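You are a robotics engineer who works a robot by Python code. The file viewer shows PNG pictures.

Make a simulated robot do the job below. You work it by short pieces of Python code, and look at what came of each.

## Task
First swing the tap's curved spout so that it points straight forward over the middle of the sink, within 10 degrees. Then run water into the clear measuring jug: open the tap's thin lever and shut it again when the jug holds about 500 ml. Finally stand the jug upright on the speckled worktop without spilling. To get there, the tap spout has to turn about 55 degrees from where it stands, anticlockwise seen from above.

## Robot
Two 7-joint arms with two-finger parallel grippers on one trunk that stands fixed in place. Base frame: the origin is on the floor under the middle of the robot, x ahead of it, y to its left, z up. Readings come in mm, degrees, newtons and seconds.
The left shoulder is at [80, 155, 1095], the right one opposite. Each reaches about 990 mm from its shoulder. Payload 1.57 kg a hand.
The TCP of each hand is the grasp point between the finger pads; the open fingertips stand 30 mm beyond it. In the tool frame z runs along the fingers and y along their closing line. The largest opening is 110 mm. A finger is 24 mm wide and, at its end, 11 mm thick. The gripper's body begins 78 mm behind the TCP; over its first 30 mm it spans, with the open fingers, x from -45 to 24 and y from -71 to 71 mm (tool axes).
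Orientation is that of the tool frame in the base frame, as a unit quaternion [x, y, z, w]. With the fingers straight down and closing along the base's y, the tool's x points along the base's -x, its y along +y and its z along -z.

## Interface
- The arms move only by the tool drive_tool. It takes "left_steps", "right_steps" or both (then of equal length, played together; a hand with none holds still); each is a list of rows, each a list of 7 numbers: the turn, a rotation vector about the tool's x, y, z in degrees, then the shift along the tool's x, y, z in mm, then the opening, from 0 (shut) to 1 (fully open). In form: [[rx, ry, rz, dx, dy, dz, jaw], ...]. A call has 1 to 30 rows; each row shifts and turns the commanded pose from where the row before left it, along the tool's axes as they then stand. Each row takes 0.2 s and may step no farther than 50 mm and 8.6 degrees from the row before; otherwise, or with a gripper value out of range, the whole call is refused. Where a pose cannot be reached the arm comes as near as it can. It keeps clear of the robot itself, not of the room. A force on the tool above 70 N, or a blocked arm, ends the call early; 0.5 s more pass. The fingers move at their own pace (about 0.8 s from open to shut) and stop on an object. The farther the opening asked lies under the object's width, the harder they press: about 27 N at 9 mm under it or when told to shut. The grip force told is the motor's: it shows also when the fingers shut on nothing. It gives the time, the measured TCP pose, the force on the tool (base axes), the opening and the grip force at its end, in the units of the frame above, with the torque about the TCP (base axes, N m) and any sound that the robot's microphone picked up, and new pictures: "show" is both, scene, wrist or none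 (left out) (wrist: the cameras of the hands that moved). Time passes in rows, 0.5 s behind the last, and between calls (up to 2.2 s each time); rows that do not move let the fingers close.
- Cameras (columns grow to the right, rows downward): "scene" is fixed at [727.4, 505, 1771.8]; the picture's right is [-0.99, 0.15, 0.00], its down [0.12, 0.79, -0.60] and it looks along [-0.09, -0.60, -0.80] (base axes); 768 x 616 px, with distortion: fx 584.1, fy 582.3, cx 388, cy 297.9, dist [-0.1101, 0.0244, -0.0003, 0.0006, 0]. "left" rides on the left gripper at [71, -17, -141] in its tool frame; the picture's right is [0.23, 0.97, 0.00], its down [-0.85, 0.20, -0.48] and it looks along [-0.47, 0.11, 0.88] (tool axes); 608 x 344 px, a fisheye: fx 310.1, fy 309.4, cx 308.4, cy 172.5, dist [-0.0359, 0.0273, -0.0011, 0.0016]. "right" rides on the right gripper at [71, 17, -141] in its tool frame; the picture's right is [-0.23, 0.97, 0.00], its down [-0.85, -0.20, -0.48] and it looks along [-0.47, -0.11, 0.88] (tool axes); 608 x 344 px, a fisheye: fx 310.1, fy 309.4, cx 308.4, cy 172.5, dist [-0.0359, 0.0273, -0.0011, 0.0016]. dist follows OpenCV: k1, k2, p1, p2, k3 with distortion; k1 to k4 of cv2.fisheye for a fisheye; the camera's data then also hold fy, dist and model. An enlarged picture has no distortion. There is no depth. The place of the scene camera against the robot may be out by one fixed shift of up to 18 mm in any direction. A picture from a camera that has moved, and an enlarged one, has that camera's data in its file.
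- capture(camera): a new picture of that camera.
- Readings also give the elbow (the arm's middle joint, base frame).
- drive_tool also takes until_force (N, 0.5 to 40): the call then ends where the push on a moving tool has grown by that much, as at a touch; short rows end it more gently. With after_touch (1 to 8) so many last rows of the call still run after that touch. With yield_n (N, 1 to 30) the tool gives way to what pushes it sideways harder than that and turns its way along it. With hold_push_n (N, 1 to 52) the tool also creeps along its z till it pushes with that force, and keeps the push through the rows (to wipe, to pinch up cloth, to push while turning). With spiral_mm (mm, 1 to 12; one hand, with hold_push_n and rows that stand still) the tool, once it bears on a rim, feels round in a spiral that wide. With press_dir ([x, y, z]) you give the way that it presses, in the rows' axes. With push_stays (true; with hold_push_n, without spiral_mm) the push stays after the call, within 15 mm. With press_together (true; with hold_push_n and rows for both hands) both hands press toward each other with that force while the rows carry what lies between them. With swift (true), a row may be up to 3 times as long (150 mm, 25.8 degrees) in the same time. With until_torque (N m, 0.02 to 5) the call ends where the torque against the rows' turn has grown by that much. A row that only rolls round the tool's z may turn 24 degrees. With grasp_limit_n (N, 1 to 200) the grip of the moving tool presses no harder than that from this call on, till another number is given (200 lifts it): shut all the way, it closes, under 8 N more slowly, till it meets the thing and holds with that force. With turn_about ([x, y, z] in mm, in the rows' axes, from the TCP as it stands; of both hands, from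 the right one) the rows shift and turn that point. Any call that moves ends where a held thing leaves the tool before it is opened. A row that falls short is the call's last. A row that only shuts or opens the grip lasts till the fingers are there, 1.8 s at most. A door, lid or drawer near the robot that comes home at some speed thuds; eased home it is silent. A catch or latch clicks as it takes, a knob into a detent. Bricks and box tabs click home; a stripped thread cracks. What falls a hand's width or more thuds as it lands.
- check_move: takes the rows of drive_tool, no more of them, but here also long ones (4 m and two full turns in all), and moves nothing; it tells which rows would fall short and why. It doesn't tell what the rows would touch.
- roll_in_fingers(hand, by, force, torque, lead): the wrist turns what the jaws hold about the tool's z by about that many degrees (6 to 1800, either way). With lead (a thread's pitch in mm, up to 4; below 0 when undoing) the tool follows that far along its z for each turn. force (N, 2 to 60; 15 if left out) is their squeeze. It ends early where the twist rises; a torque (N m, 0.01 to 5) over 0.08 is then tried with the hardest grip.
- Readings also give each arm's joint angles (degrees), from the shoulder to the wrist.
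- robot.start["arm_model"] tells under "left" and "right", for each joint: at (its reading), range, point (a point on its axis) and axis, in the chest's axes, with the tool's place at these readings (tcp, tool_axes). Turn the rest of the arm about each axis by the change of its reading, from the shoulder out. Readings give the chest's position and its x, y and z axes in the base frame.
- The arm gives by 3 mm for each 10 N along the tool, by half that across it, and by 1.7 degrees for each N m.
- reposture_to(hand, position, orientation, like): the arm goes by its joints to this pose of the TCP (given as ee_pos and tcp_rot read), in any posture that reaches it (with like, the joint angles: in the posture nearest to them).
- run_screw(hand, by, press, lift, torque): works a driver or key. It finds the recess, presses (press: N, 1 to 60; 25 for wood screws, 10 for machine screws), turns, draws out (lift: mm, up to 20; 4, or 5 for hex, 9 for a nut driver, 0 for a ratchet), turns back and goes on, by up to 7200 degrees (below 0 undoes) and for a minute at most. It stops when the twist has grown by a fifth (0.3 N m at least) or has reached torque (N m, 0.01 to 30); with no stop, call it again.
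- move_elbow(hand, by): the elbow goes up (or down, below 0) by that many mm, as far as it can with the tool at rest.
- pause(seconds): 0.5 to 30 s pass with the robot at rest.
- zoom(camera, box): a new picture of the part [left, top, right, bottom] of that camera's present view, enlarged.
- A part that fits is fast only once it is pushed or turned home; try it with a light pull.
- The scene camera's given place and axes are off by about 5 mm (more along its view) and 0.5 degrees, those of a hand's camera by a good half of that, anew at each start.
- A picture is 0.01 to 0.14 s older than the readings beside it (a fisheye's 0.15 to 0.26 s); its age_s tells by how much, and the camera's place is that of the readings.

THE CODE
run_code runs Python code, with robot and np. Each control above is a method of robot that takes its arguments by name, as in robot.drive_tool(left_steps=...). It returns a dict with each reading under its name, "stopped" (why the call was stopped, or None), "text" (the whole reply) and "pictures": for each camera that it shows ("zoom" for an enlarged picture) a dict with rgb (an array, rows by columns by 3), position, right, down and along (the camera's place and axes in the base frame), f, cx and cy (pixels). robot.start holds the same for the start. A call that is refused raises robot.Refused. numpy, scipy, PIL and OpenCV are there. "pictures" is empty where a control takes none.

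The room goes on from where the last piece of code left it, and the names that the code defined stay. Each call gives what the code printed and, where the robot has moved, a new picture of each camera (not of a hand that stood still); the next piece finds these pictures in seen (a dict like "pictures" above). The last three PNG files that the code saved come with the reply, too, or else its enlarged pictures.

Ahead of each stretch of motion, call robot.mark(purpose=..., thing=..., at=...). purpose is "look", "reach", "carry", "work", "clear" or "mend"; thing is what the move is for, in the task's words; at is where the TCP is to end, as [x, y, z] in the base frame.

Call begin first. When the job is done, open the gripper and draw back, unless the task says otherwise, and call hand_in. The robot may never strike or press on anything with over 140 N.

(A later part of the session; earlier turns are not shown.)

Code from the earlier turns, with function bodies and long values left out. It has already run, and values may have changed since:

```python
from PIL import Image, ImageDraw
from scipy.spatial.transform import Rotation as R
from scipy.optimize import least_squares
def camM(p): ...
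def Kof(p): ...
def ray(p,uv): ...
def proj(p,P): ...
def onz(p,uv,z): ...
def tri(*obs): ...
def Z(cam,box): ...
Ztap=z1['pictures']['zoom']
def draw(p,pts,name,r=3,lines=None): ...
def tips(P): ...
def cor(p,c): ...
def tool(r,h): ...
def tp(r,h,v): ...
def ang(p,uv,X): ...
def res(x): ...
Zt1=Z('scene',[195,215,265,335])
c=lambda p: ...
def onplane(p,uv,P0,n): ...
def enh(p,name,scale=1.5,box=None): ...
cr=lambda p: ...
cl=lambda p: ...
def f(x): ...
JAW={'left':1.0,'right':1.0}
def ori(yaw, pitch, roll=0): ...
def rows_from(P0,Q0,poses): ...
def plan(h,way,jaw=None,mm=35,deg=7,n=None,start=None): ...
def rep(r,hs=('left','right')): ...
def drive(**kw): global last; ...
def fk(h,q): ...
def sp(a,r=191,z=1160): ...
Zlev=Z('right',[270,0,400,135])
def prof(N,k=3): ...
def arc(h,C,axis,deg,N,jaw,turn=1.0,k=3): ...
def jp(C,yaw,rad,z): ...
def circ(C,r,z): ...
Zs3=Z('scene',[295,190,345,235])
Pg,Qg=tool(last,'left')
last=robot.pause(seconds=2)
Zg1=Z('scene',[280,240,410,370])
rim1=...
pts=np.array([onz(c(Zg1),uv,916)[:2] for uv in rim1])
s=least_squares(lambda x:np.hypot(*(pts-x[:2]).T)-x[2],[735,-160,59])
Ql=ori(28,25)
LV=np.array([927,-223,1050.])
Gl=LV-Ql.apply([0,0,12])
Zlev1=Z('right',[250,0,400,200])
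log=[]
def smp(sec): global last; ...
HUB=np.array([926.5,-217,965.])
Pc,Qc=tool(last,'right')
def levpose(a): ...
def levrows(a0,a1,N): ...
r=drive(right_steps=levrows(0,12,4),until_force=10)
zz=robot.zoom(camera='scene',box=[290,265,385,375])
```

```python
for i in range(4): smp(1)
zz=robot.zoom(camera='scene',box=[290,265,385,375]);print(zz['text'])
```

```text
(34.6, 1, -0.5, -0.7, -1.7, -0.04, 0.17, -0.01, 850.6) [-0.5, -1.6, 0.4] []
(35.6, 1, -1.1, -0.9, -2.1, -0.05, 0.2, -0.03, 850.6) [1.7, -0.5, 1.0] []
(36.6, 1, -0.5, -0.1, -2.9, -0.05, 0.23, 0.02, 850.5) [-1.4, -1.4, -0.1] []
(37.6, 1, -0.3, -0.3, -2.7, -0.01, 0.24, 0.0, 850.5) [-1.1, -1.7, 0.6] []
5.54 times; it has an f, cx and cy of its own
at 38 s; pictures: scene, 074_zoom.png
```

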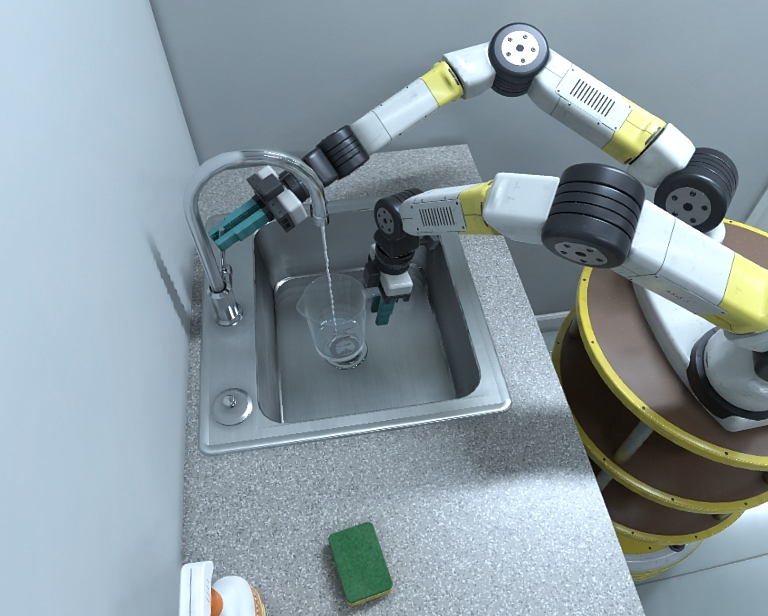

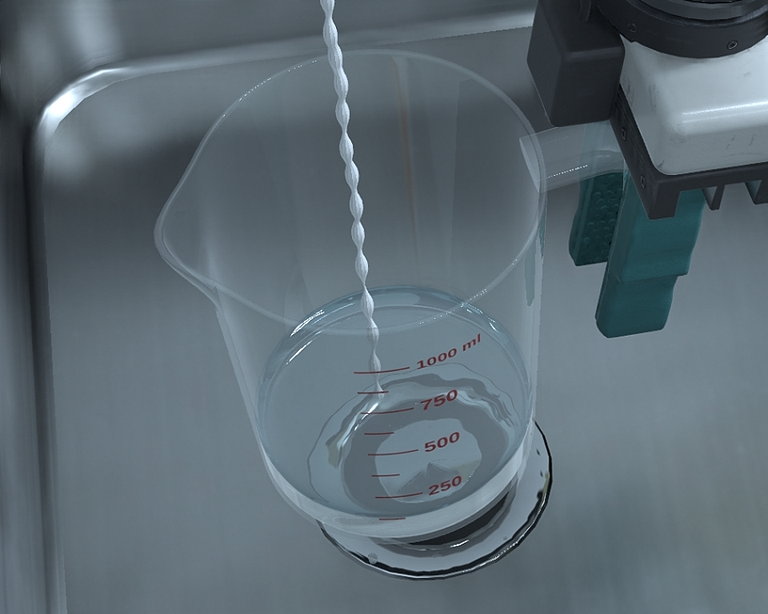

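```python
for i in range(3): smp(3)
zz=robot.zoom(camera='scene',box=[290,265,385,375])
```

```text
(40.6, 3, 0.3, 0.0, -4.4, -0.03, 0.29, 0.0, 850.3) [0.3, -1.3, 0.6] []
(44.1, 3, -0.5, -0.7, -3.5, -0.06, 0.3, 0.01, 850.2) [-1.4, -1.0, 0.5] []
(47.7, 3, 0.7, -0.7, -4.6, -0.05, 0.38, 0.01, 850.0) [0.7, 0.2, 0.5] []
at 48 s; pictures: scene, 079_zoom.png
```

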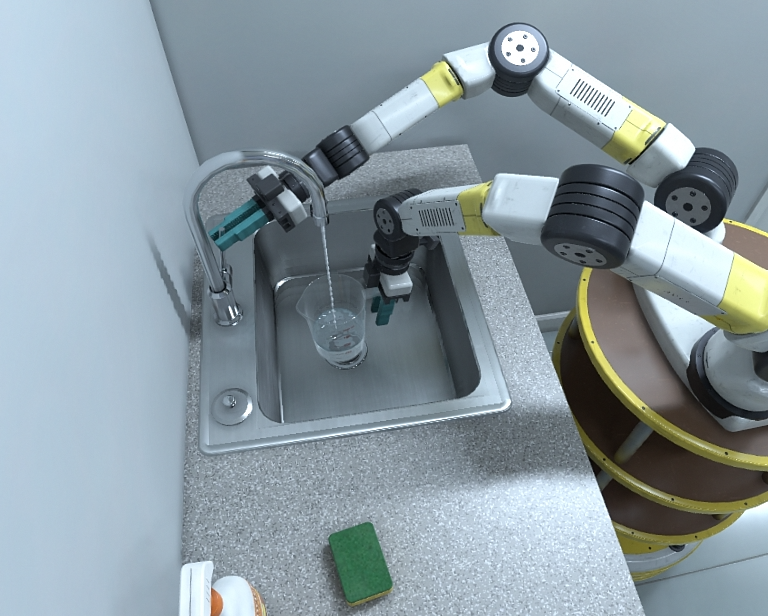

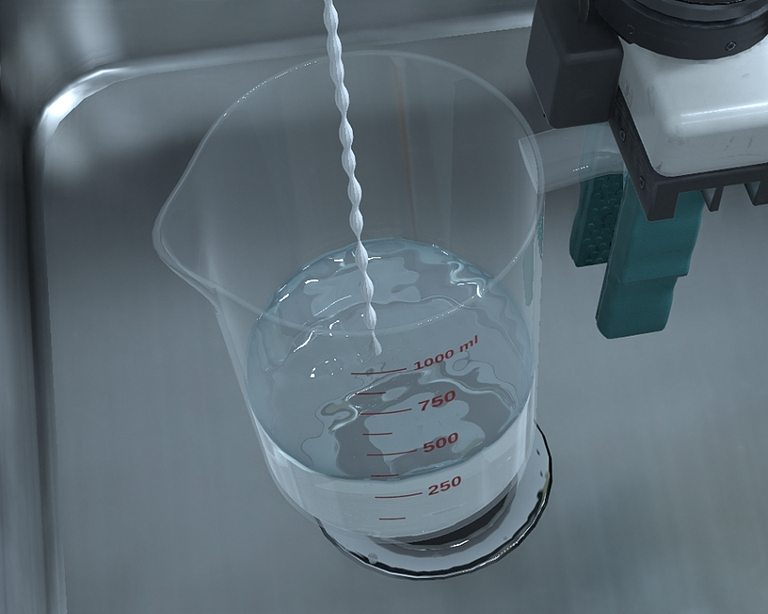

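```python
smp(4)
zz=robot.zoom(camera='scene',box=[290,265,385,375])
```

```text
(51.7, 4, 0.5, 0.4, -5.1, -0.09, 0.44, 0.02, 849.8) [-0.3, -0.2, 0.4] []
at 52 s; pictures: scene, 082_zoom.png
```

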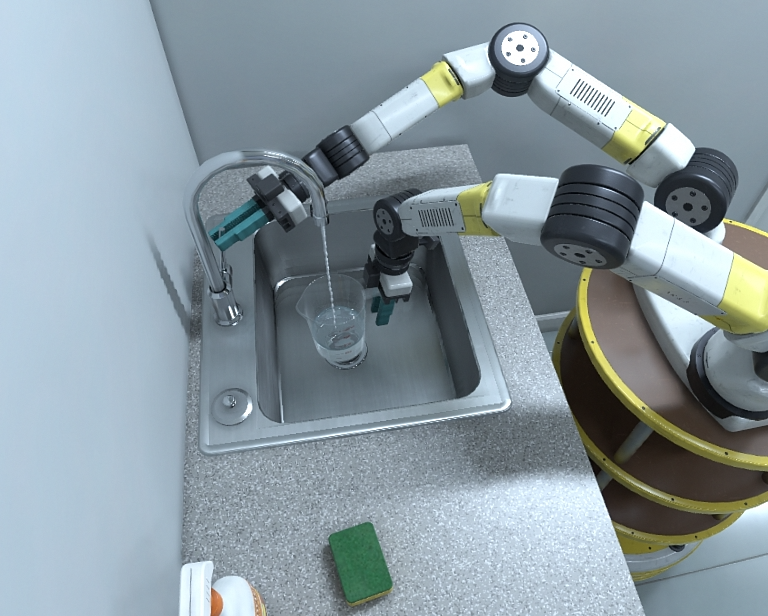

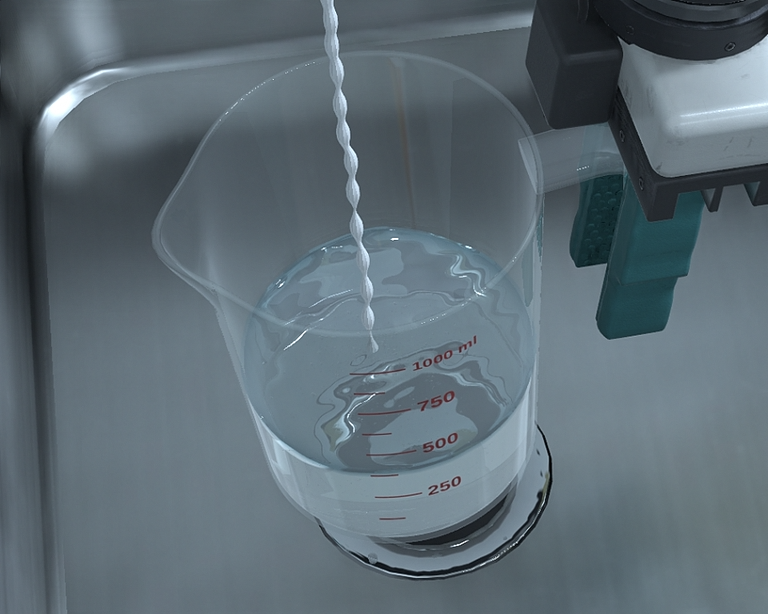

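```python
smp(3)
zz=robot.zoom(camera='scene',box=[290,265,385,375])
```

```text
(54.7, 3, -0.7, 0.2, -6.5, -0.03, 0.46, 0.01, 848.8) [-0.3, -0.2, 0.0] []
at 55 s; pictures: scene, 085_zoom.png
```

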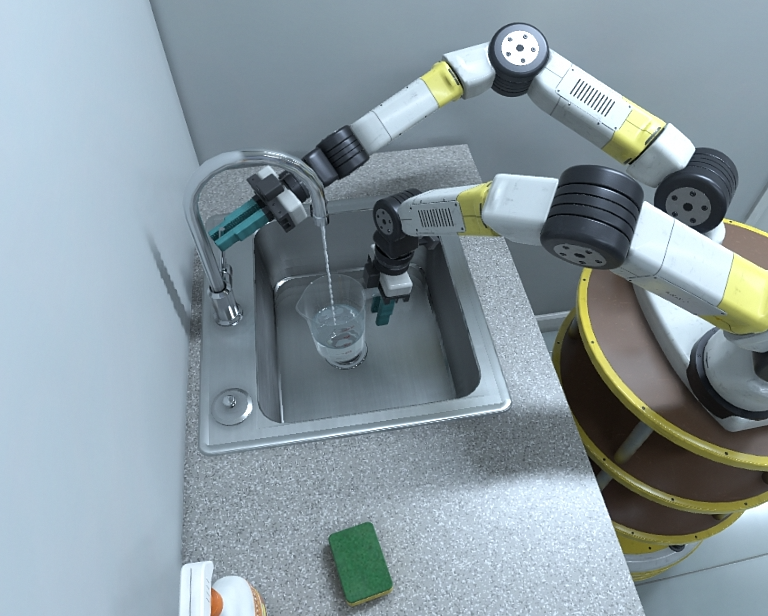

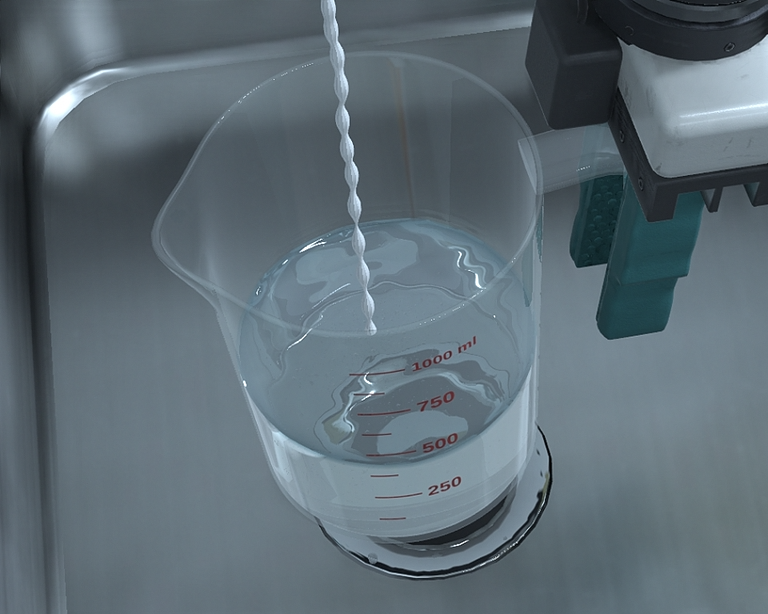

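```python
smp(1.8)
robot.mark(purpose='work',thing="the tap's thin lever",at=[float(v) for v in levpose(-1.5)[0]])
r=drive(right_steps=levrows(12,-1.5,4),until_force=10);print(r['text'])
smp(1.5)
zz=robot.zoom(camera='scene',box=[290,265,385,375]);Zlev2=Z('right',[250,0,400,200])
```

```text
(56.5, 1.8, -0.3, 0.4, -4.7, -0.1, 0.5, 0.05, 848.7) [0.7, 0.7, 0.5] []
t 58.0 stopped None
right [ 915.9 -226.8 1054.3] yaw 28.3 pitch 26.8 F [-2.9, 0.5, 0.0] T [0.2, 0.19, 0.05] w 12.1 g 9.6 q [22.4, 52.6, 16.6, 63.8, 55.8, 27.5, -92.7] el [391.2, -303.7, 1284.4]
t: 58.0
left_ee_pos: [643.9, -174.0, 848.6]
left_tcp_rot: [-0.074, 0.994, 0.009, 0.079]
left_wrist_force: [0.1, 0.5, -5.0]
left_ft_torque: [-0.05, 0.54, 0.02]
left_grip_width: 22.0
left_finger_force: 27.1
left_joint angles: [-19.5, 60.3, 21.6, 79.3, 134.7, -49.3, -109.5]
left_elbow: [415.6, 50.3, 1276.5]
right_ee_pos: [915.9, -226.8, 1054.3]
right_tcp_rot: [-0.203, 0.827, 0.136, 0.506]
right_wrist_force: [-2.9, 0.5, 0.0]
right_ft_torque: [0.2, 0.19, 0.05]
right_grip_width: 12.1
right_finger_force: 9.6
right_joint angles: [22.4, 52.6, 16.6, 63.8, 55.8, 27.5, -92.7]
right_elbow: [391.2, -303.7, 1284.4]
right joints allow a turn about the tool's z of: [270.0, -150.0]
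chest position: [84.9, -0.9, 1095.0]
chest axes: [[1.0, 0.0001, -0.0043], [-0.0001, 1.0, 0.0013], [0.0043, -0.0013, 1.0]]
(59.5, 1.5, -0.6, -0.5, -6.9, -0.09, 0.54, 0.0, 848.7) [-4.1, -0.1, 0.2] []
at 60 s; pictures: scene, right, 090_zoom.png, 091_zoom.png
```

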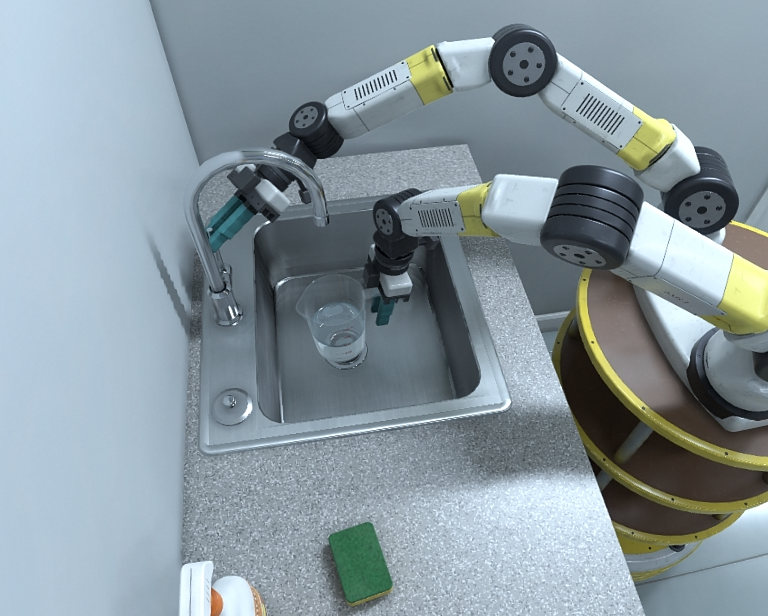

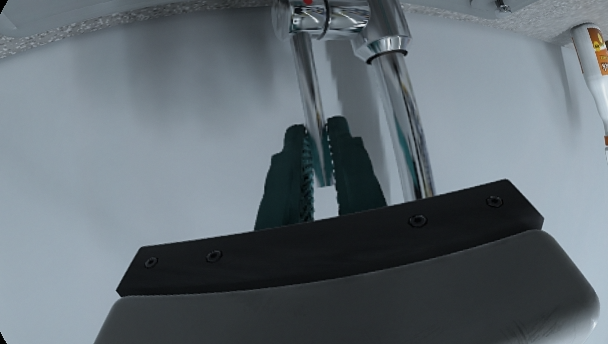

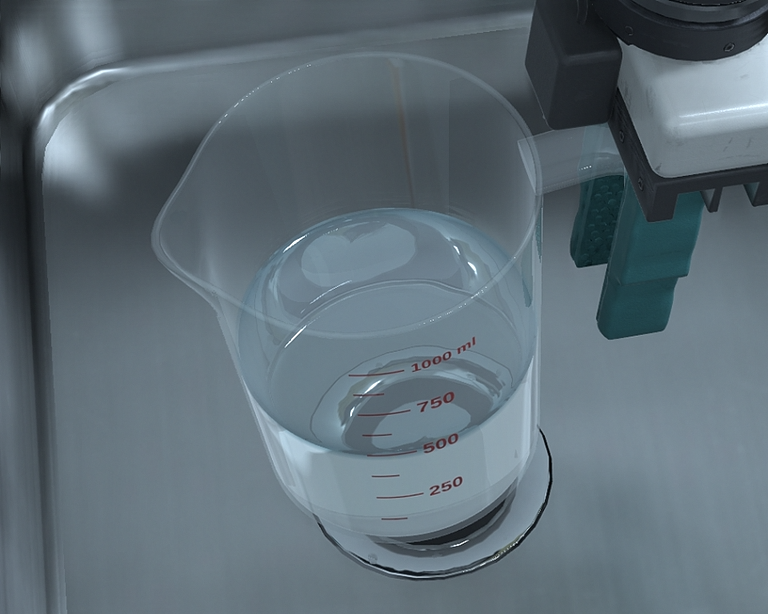

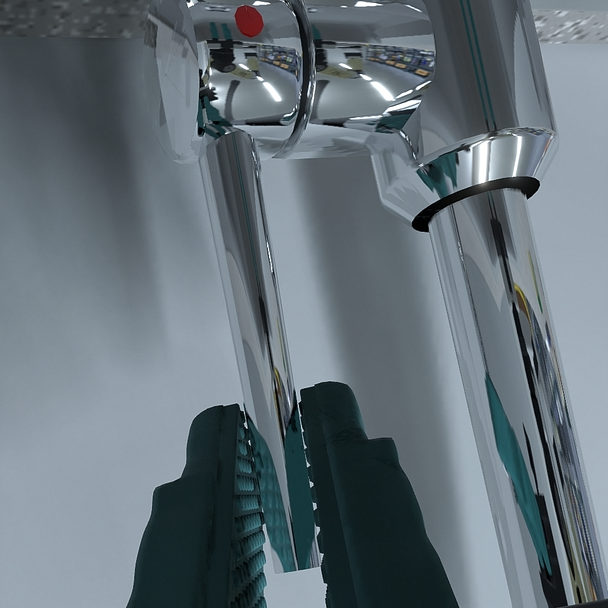

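```python
for nm,p,tip,dot in (('before',Zlev1,(295,564),(259,11)),('now',Zlev2,(298,570),(248,21)),('first',Zlev,(227,580),(197,45))):
    print(nm,onplane(cr(p),tip,[0,-224.1,0],[0,1,0]),onplane(cr(p),dot,[0,-216.3,0],[0,1,0]))
Zt1b=Z('scene',[195,215,265,335])
a=Ztap
Image.fromarray(np.hstack([Zt1['rgb'][30:400,200:480],Zt1b['rgb'][30:400,200:480]]).astype(np.uint8)).resize((1120,740)).save('a.png')
```

```text
before [ 925.066 -224.1   1068.89 ] [ 906.221 -216.3    965.14 ]
now [ 922.568 -224.1   1068.249] [ 906.591 -216.3    965.335]
first [ 926.772 -224.1   1069.437] [ 908.94  -216.3    965.152]
at 60 s; pictures: a.png
```

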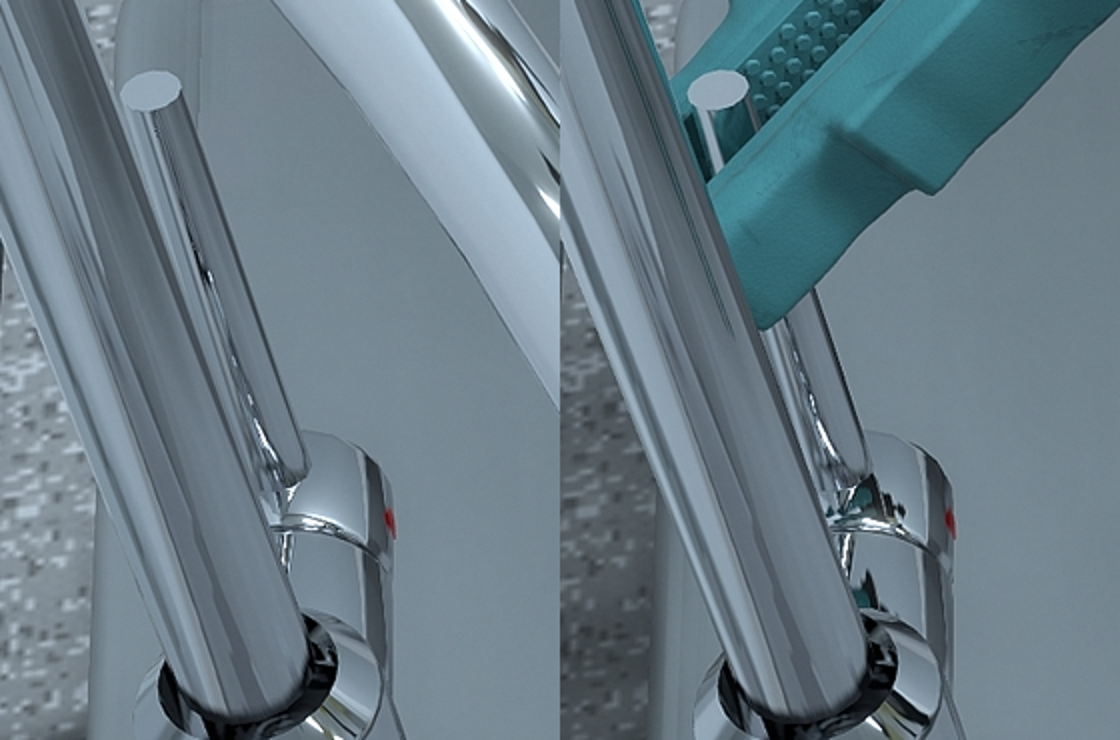

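```python
P0,Q0=tool(last,'right')
robot.mark(purpose='work',thing="the tap's thin lever",at=[float(v) for v in P0+[3,0,0]])
drive(right_steps=rows_from(P0,Q0,[(P0+[1.5,0,0],Q0,0),(P0+[3,0,0],Q0,0)]),until_force=6)
P0,Q0=tool(last,'right');E=np.array([825,-290,1105.])
robot.mark(purpose='clear',thing="the tap's thin lever",at=[float(v) for v in E])
JAW['right']=.33
drive(right_steps=[[0,0,0,0,0,0,.33]]+plan('right',[(P0-Q0.apply([0,0,45]),Q0),(E,Q0)],mm=22))
Zt1c=Z('scene',[195,215,265,335])
Image.fromarray(np.hstack([Zt1['rgb'][30:400,200:480],Zt1c['rgb'][30:400,200:480]]).astype(np.uint8)).resize((1120,740)).save('a.png')
def Qy(y): return R.from_euler('z',y-30.6,degrees=True)*Qg*R.from_euler('y',-0.4,degrees=True)
Pe=jp((610,215),30,90,1002)
way=[(np.array([628,-163,945.]),Qy(10)),(np.array([592,-85,1032.]),Qy(15)),(np.array([542,125,1032.]),Qy(28)),(Pe,Qy(30))]
rows=plan('left',way,mm=22);print(len(rows),Pe,robot.check_move(left_steps=rows)['text'],np.degrees(np.arcsin(-Qy(30).apply([0,0,1])[2])))
```

```text
t 60.2 stopped None
right [ 917.5 -226.3 1053.5] yaw 28.3 pitch 26.8 F [-9.5, 0.8, 0.3] T [0.23, 0.21, 0.13] w 12.5 g 9.5 q [22.1, 52.9, 16.3, 63.1, 55.5, 27.8, -92.2] el [392.7, -300.4, 1279.0]
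t 63.3 stopped None
right [ 827.8 -290.6 1105.3] yaw 28.2 pitch 26.7 F [-0.7, 0.5, 0.6] T [0.0, 0.0, 0.01] w 36.0 g 0.0 q [35.2, 38.9, 22.4, 80.9, 59.1, 30.1, -100.4] el [312.5, -344.7, 1349.8]
26 [ 532.058  170.    1002.   ] every row is in reach 79.98306793614961
at 63 s; pictures: scene, right, a.png
```

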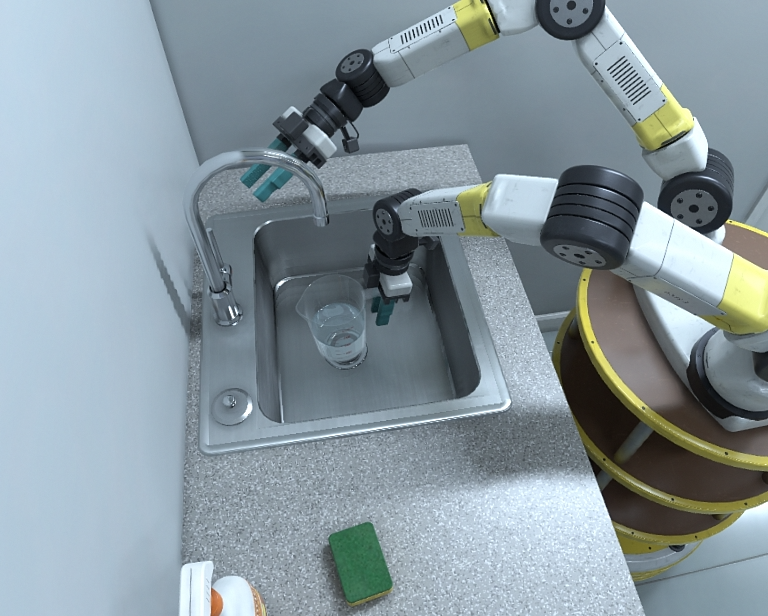

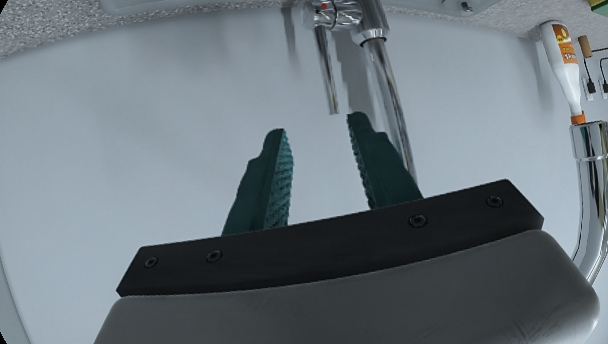

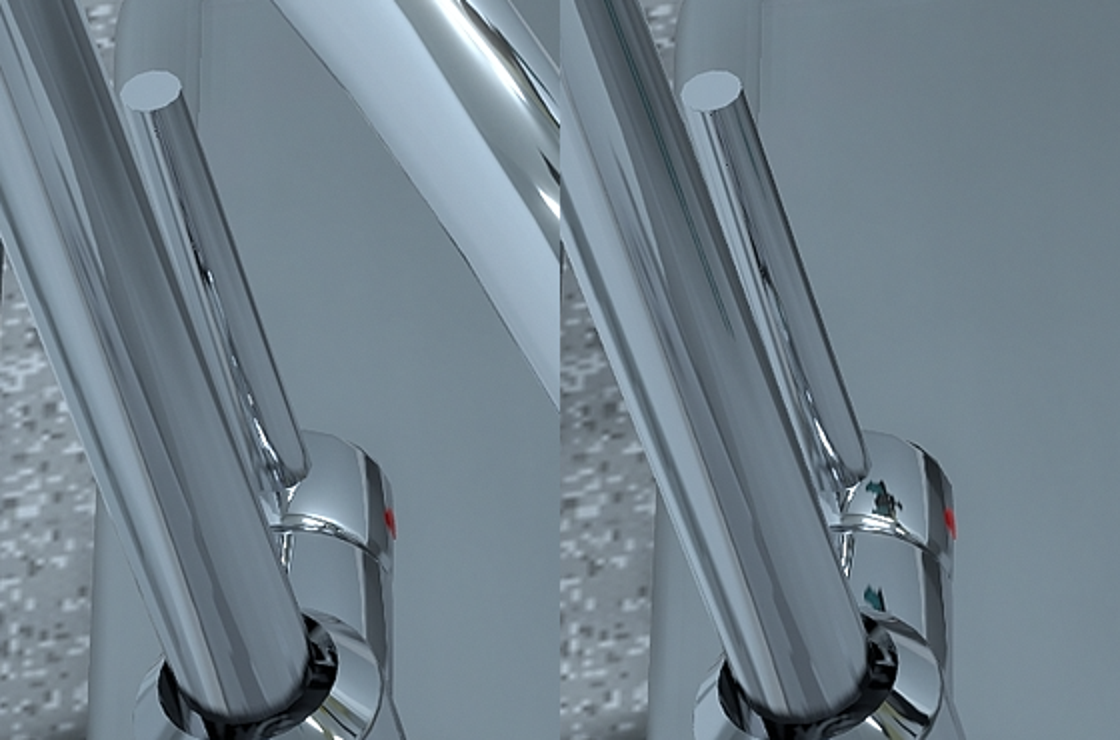

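```python
robot.mark(purpose='carry',thing="the clear measuring jug",at=[float(Pe[0]),float(Pe[1]),990.])
drive(left_steps=rows)
Zp=Z('scene',[370,380,560,540])
```

```text
t 68.9 stopped None
left [ 532.1  171.1 1000.6] yaw 29.8 pitch 79.6 F [0.7, 0.1, -5.5] T [-0.22, 0.47, 0.04] w 21.9 g 27.3 q [13.6, 16.2, 20.4, 120.6, 147.4, -40.8, -120.8] el [223.5, 234.8, 1454.1]
at 69 s; pictures: scene, left, 100_zoom.png
```

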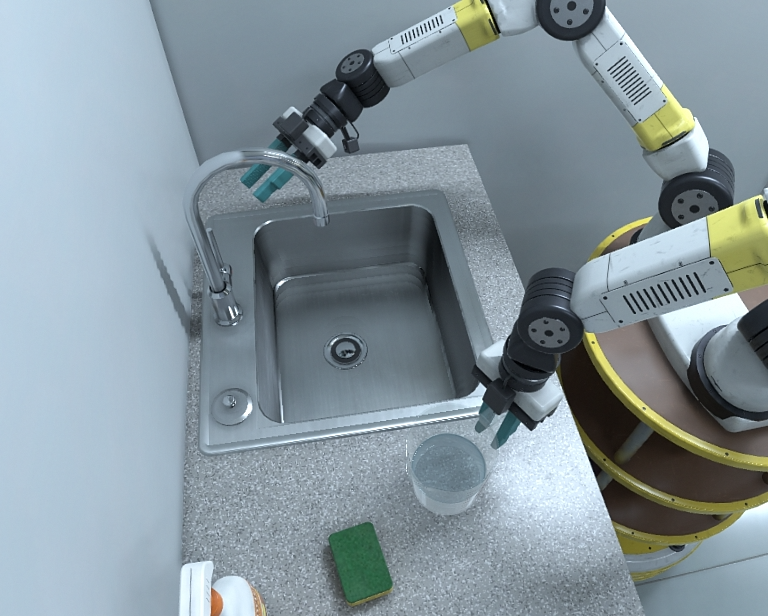

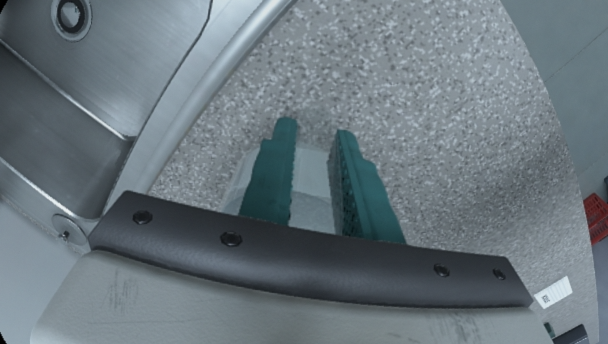

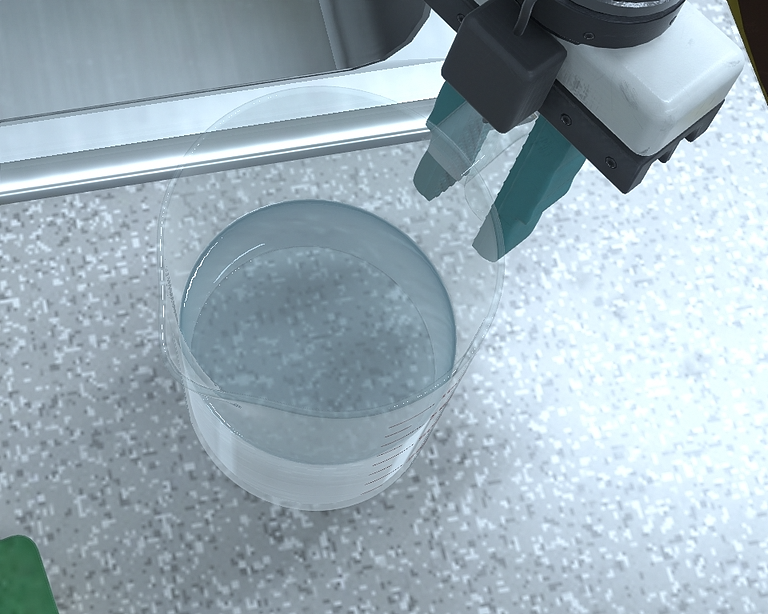

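```python
P0,Q0=tool(last,'left');Qd=Q0*R.from_euler('y',0.6,degrees=True)
drive(left_steps=rows_from(P0,Q0,[(P0-[0,0,d],Qd,0) for d in (3,6,8,10,12,14,16,18)]),until_force=5)
smp(0.6);
```

```text
t 70.8 stopped stopped in row 7 (left hand): the force on the tool changed by as much as was asked; the commanded pose now lies on the row's line, as far along as the tool got
left [532.4 169.7 993.7] yaw 29.8 pitch 79.3 F [1.1, -0.8, -3.5] T [-0.12, 0.17, -0.08] w 21.8 g 27.5 q [13.3, 17.0, 20.0, 121.2, 145.8, -39.5, -119.3] el [229.8, 233.5, 1451.8]
(71.3, 0.6, -1.0, -1.0, -2.9, -0.07, 0.13, -0.03, 994.3) [0.8, -0.2, 0.1] []
at 71 s; pictures: scene, left
```

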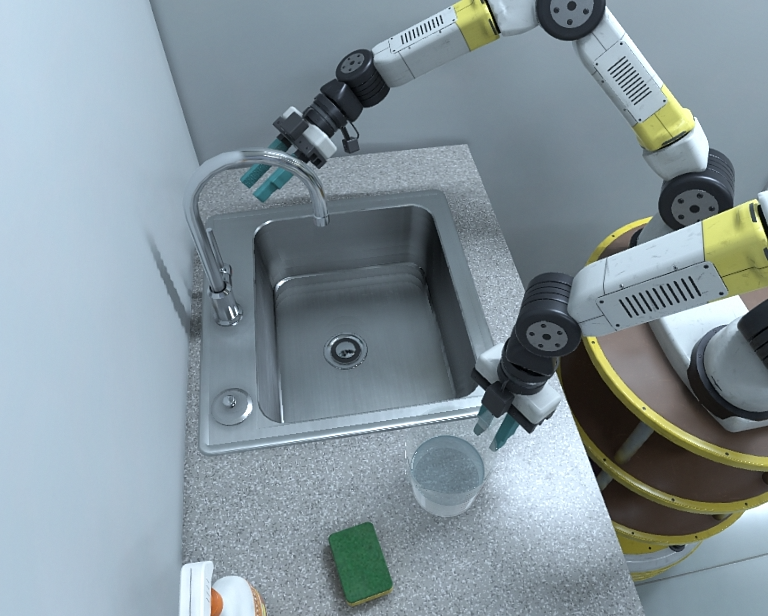

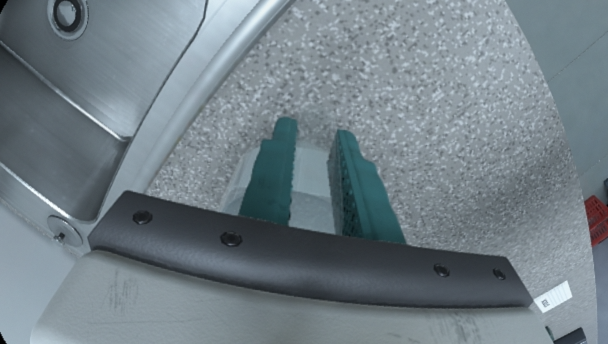

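```python
P0,Q0=tool(last,'left');b=np.array([-np.cos(np.radians(30)),-np.sin(np.radians(30)),0]);P1=P0-[0,0,1.3]
E=P0+b*85+[0,0,110]
robot.mark(purpose='clear',thing="the clear measuring jug",at=[float(v) for v in E])
JAW['left']=.55
rows=rows_from(P0,Q0,[(P1,Q0,0),(P1,Q0,.55)])+plan('left',[(P0+b*35+[0,0,20],Q0),(E,Q0)],jaw=.7,mm=22,start=(P1,Q0))
print(robot.check_move(left_steps=rows)['text'])
drive(left_steps=rows)
Zp=Z('scene',[390,410,510,530]);Zq=Z('scene',[440,475,495,520]);Zs4=Z('scene',[175,130,400,390])
```

```text
every row is in reach
t 74.1 stopped None
left [ 460.3  128.8 1103.4] yaw 29.8 pitch 80.0 F [0.0, 0.0, -0.3] T [0.0, -0.03, 0.0] w 76.7 g 0.0 q [12.0, -0.4, 26.2, 122.7, 160.5, -54.0, -125.7] el [115.5, 206.8, 1482.5]
at 74 s; pictures: scene, left, 107_zoom.png, 108_zoom.png, 109_zoom.png
```

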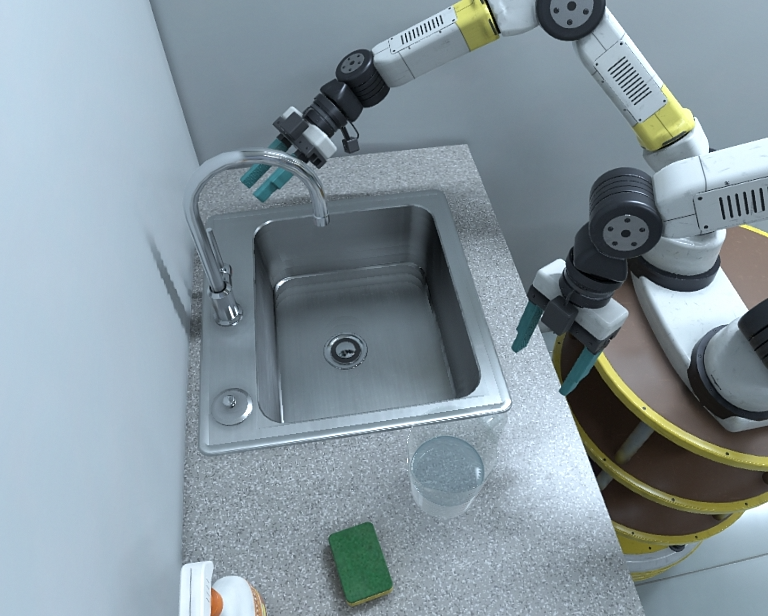

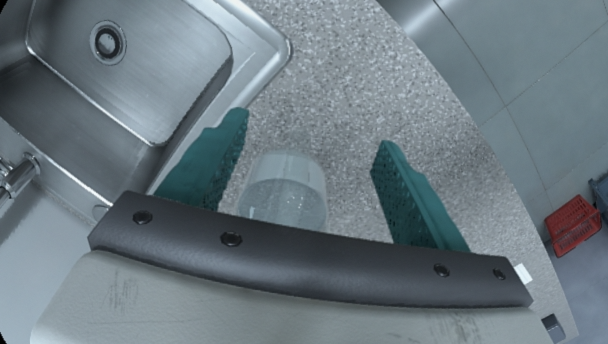

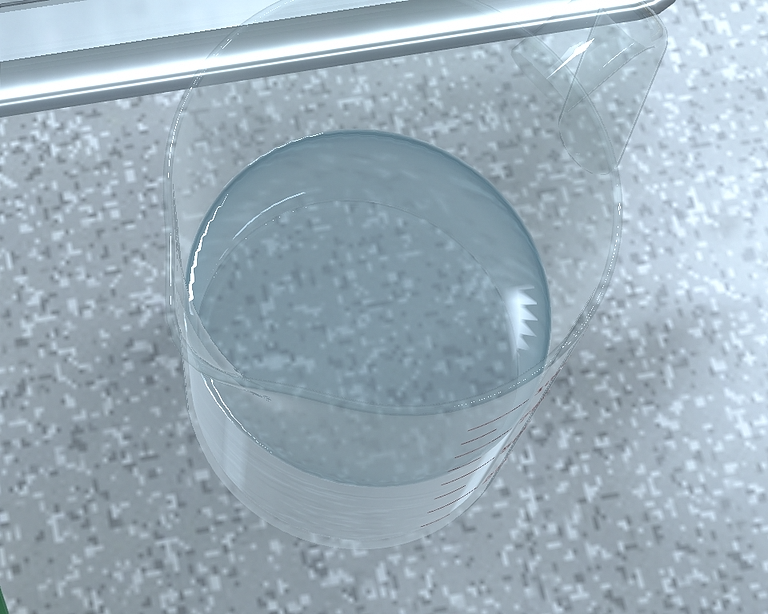

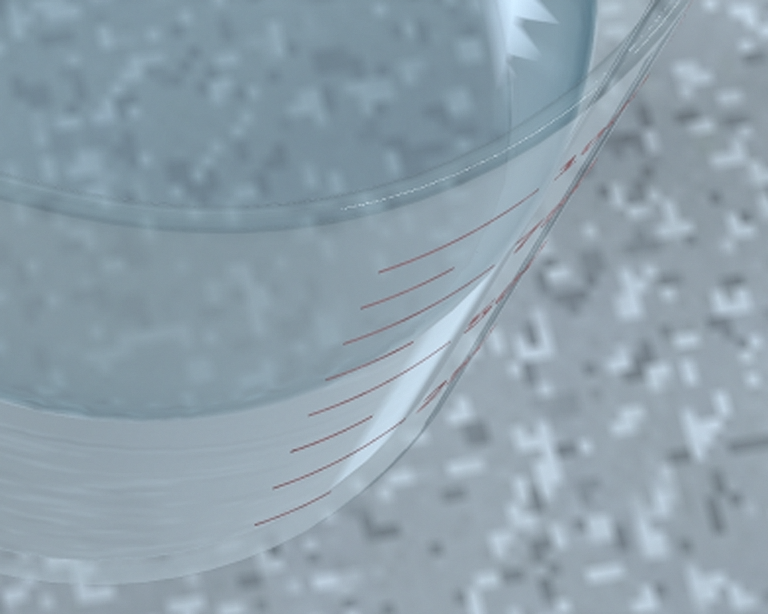

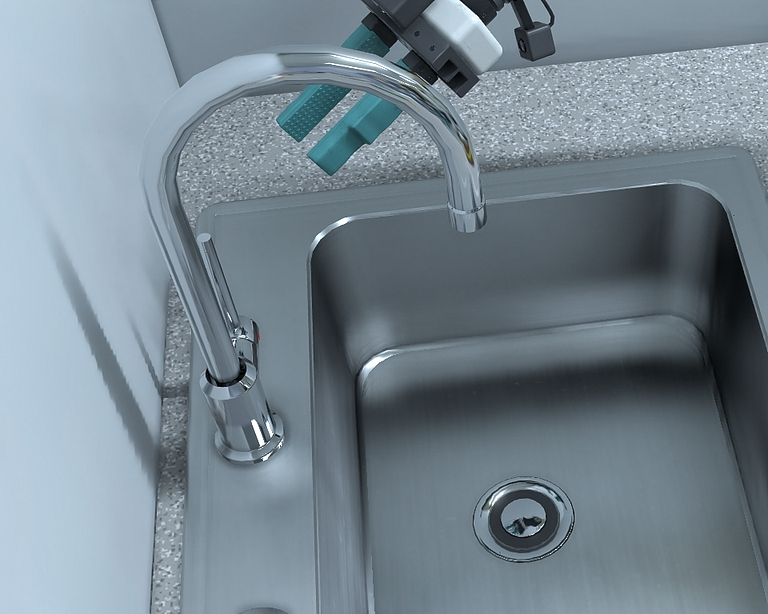

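```python
V1=zz['pictures']['zoom']
Zw=Z('left',[230,130,340,240]);Zp2=Z('scene',[395,400,510,525])
enh(V1,'a.png');enh(Zw,'b.png');enh(Zp2,'c.png')
for n in 'abc':
    im=Image.open(n+'.png')
    if n=='a': im=im.crop((140,30,600,580))
    if n=='c': im=im.crop((140,0,700,614))
    im.resize((im.width*2,im.height*2),Image.LANCZOS).save(n+'.png')
```

```text
at 74 s; pictures: a.png, b.png, c.png
```

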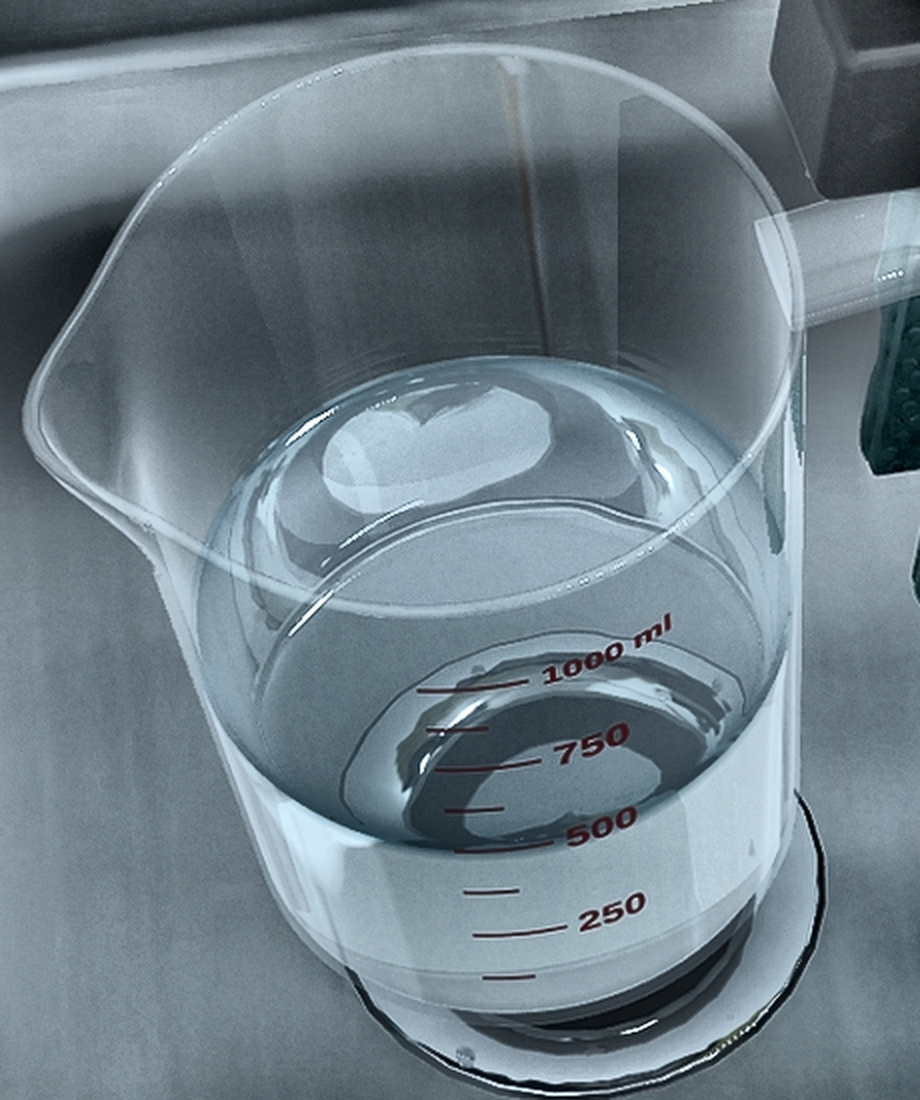

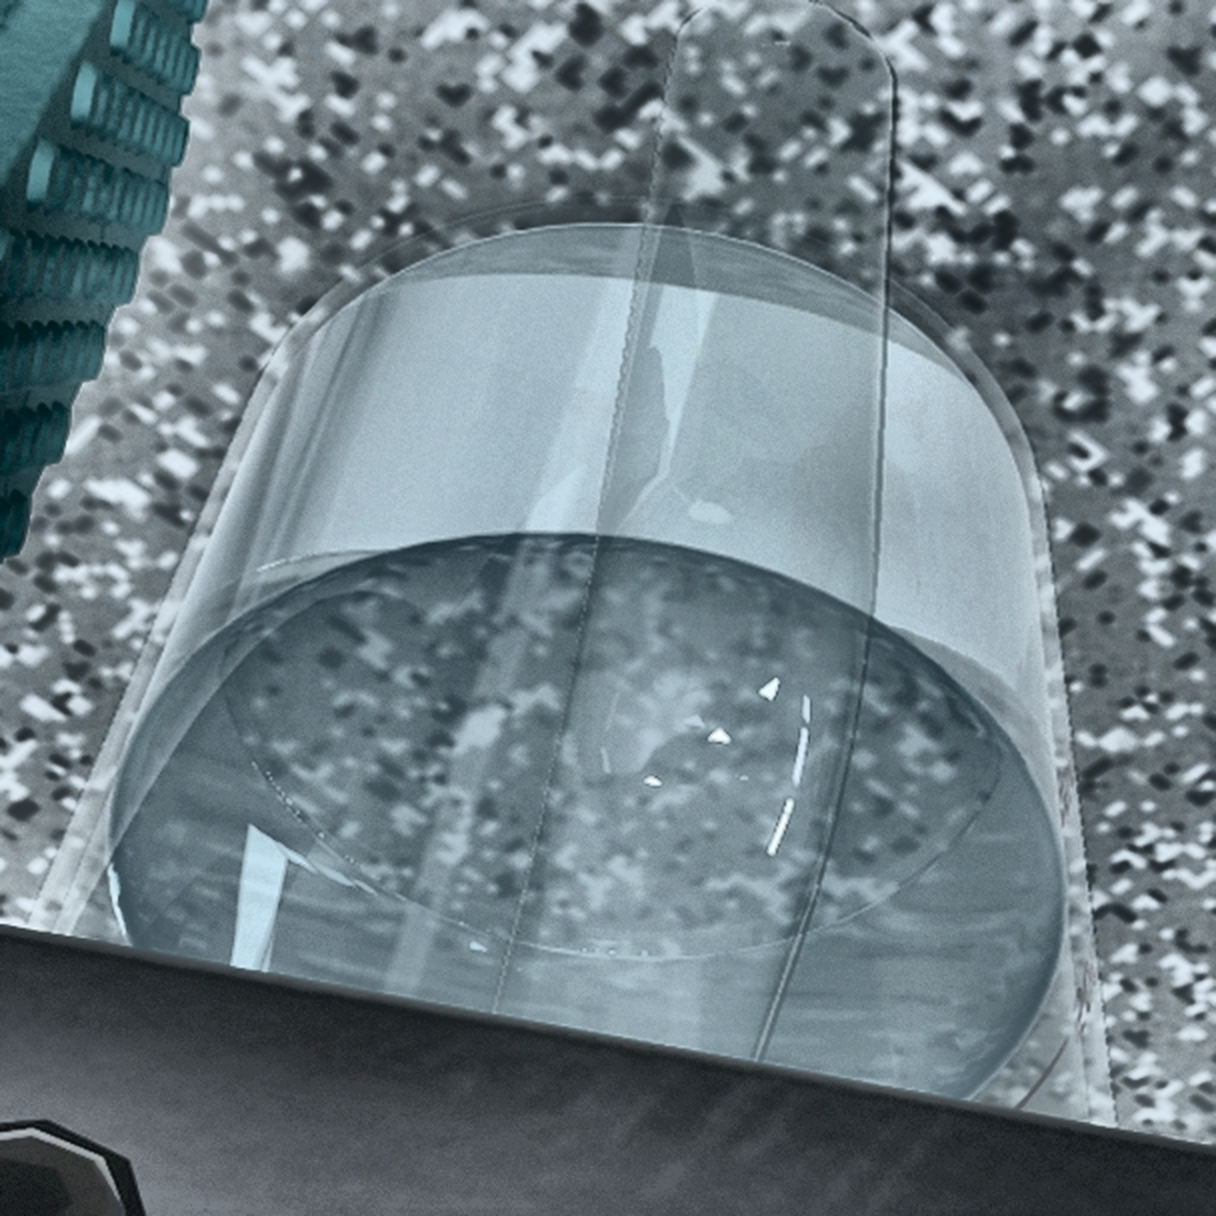

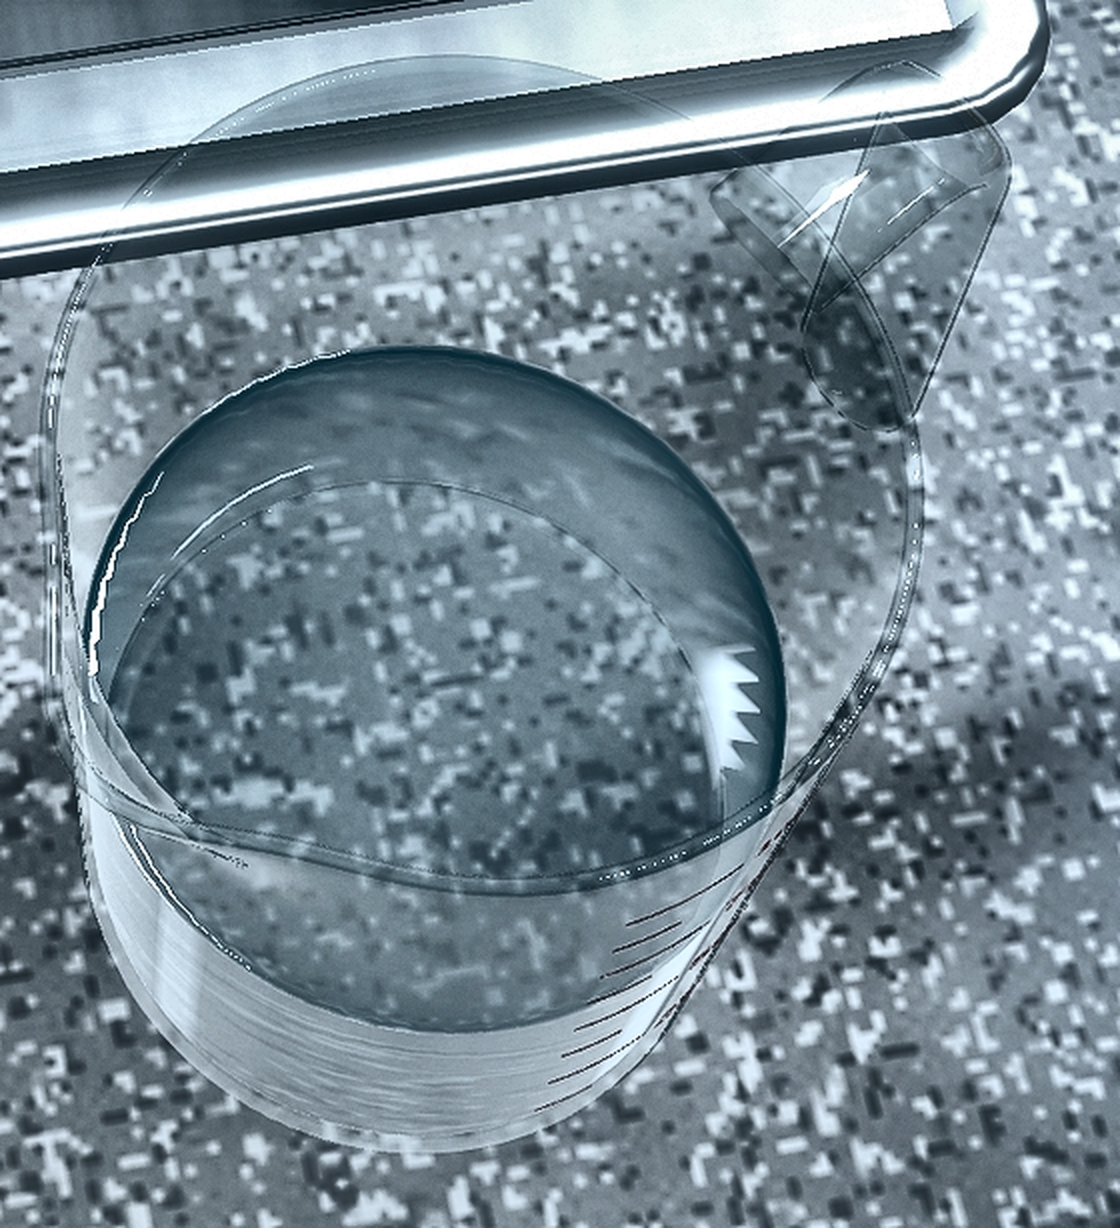

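```python
fb=lambda L:[(u/2-.25,v/2-.25) for u,v in L];fc=lambda L:[(u/2+139.75,v/2-.25) for u,v in L];fa=lambda L:[(u/2+139.75,v/2+29.75) for u,v in L]
topL=fb([(107,850),(130,742),(200,648),(300,583),(420,543),(540,532),(660,543),(780,573),(900,632),(1000,720),(1050,810),(1066,900),(1045,1000),(985,1090),(128,940)])
botL=fb([(600,223),(500,233),(400,271),(330,322),(700,232),(800,261),(890,308),(970,375)])
topS=fc([(400,345),(300,360),(200,413),(120,510),(83,640),(500,354),(600,393),(700,480),(765,590),(787,710),(480,1032),(400,1025),(300,995),(200,927),(560,1018)])
botS=fc([(400,1138),(300,1120),(200,1058),(500,1127),(580,1095)])
rimS2=fc([(440,55),(300,78),(190,145),(80,275),(41,420),(600,79),(690,120),(860,285),(925,490),(895,650),(530,897)])
def f(x):
    cx,cy,zt,rt,zb,rb,zr,rr=x;r=[]
    for p,L,z,ra in ((cl(Zw),topL,zt,rt),(cl(Zw),botL,zb,rb),(c(Zp2),topS,zt,rt),(c(Zp2),botS,zb,rb),(c(Zp2),rimS2,zr,rr)):
        r+=[np.hypot(*(onz(p,uv,z)[:2]-[cx,cy]))-ra for uv in L]
    return r
s=least_squares(f,[610,215,975,52,914,47,1056,59]);print(s.x,np.round(s.fun,1));cx,cy,zt,rt,zb,rb,zr,rr=s.x
vol=lambda h,a,b:np.pi*h*(a*a+a*b+b*b)/3000
print('h',zt-zb,'vol',vol(zt-zb,rt,rb))
# marks (left ends) in the steep view and in the earlier view
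m2=fc([(626,925),(613,951),(601,978),(588,1003),(575,1030),(562,1056),(549,1083),(535,1110)])
m1=fa([(417,690),(427,730),(436,769),(445,810),(455,851),(464,892),(473,935),(483,978)])
rim1=fa([(480,43),(380,56),(280,90),(190,150),(580,53),(680,97),(760,172),(803,270),(800,370),(755,465),(670,550),(560,600),(440,618)])
top1=fa([(500,356),(400,371),(300,415),(220,510),(197,600),(230,735),(320,817),(420,848),(600,364),(700,412),(790,590),(765,700),(680,790)])
def g(x):
    return [np.hypot(*(onz(c(V1),uv,914)[:2]-x[:2]))-x[2] for uv in rim1]+[np.hypot(*(onz(c(V1),uv,x[3])[:2]-x[:2]))-x[4] for uv in top1]
s1=least_squares(g,[733,-162,59,832,52]);print(s1.x,np.round(s1.fun,1))
from scipy.optimize import brentq
for ml,a,b in zip(range(1000,0,-125),m1,m2):
    ra=lambda h:np.hypot(*(onz(c(V1),a,s1.x[3]+h)[:2]-s1.x[:2]))-s1.x[4]
    rb_=lambda h:np.hypot(*(onz(c(Zp2),b,zt+h)[:2]-[cx,cy]))-rt
    h=brentq(lambda h:ra(h)-rb_(h),(ml-500)*.115-15,(ml-500)*.115+25);print(ml,'height over water edge %.1f'%h,'radius over water %.1f'%ra(h),'frustum vol %.0f'%vol(zt+h-zb,rt+h*(rt-rb)/(zt-zb),rb))
```

```text
[ 608.789  212.974  975.431   52.043  914.735   48.093 1055.664   59.698] [-0.8 -0.9 -0.7 -0.4 -0.   0.1  0.2  0.7  1.   1.2  1.   0.8  0.8  1.1
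 -0.9 -0.3 -0.1 -0.5 -0.7 -0.2  0.   0.5  1.3  0.2  0.8  1.   0.7  0.3
  0.2  0.1 -0.7 -1.  -1.1 -0.7 -1.  -0.7 -0.6 -0.7 -0.3  0.6  0.9 -0.7
 -0.5  0.3  0.9  0.2  0.6  0.6 -0.1 -0.4 -0.8 -0.6 -0.7  0.2]
h 60.69524907438279 vol 478.2476781408535
[ 733.417 -162.712   59.397  834.465   53.1  ] [ 0.5 -0.1  0.1  0.2  1.   0.1 -0.8 -1.2 -1.2 -0.8  0.5  0.8  0.9 -0.2
 -0.   0.7 -0.7 -1.6 -0.6  0.3  0.3  0.8  0.5 -0.5  0.5  0.5]
1000 height over water edge 57.1 radius over water 6.1 frustum vol 1000
875 height over water edge 44.1 radius over water 5.1 frustum vol 874
750 height over water edge 31.8 radius over water 4.6 frustum vol 759
625 height over water edge 17.4 radius over water 3.2 frustum vol 629
500 height over water edge 3.5 radius over water 2.4 frustum vol 508
375 height over water edge -11.0 radius over water 1.4 frustum vol 386
250 height over water edge -26.6 radius over water 0.3 frustum vol 260
125 height over water edge -42.5 radius over water -0.9 frustum vol 136
at 74 s; pictures: none, as the robot has not moved
```

Request:
hand_in()

```text
Handed in.
```

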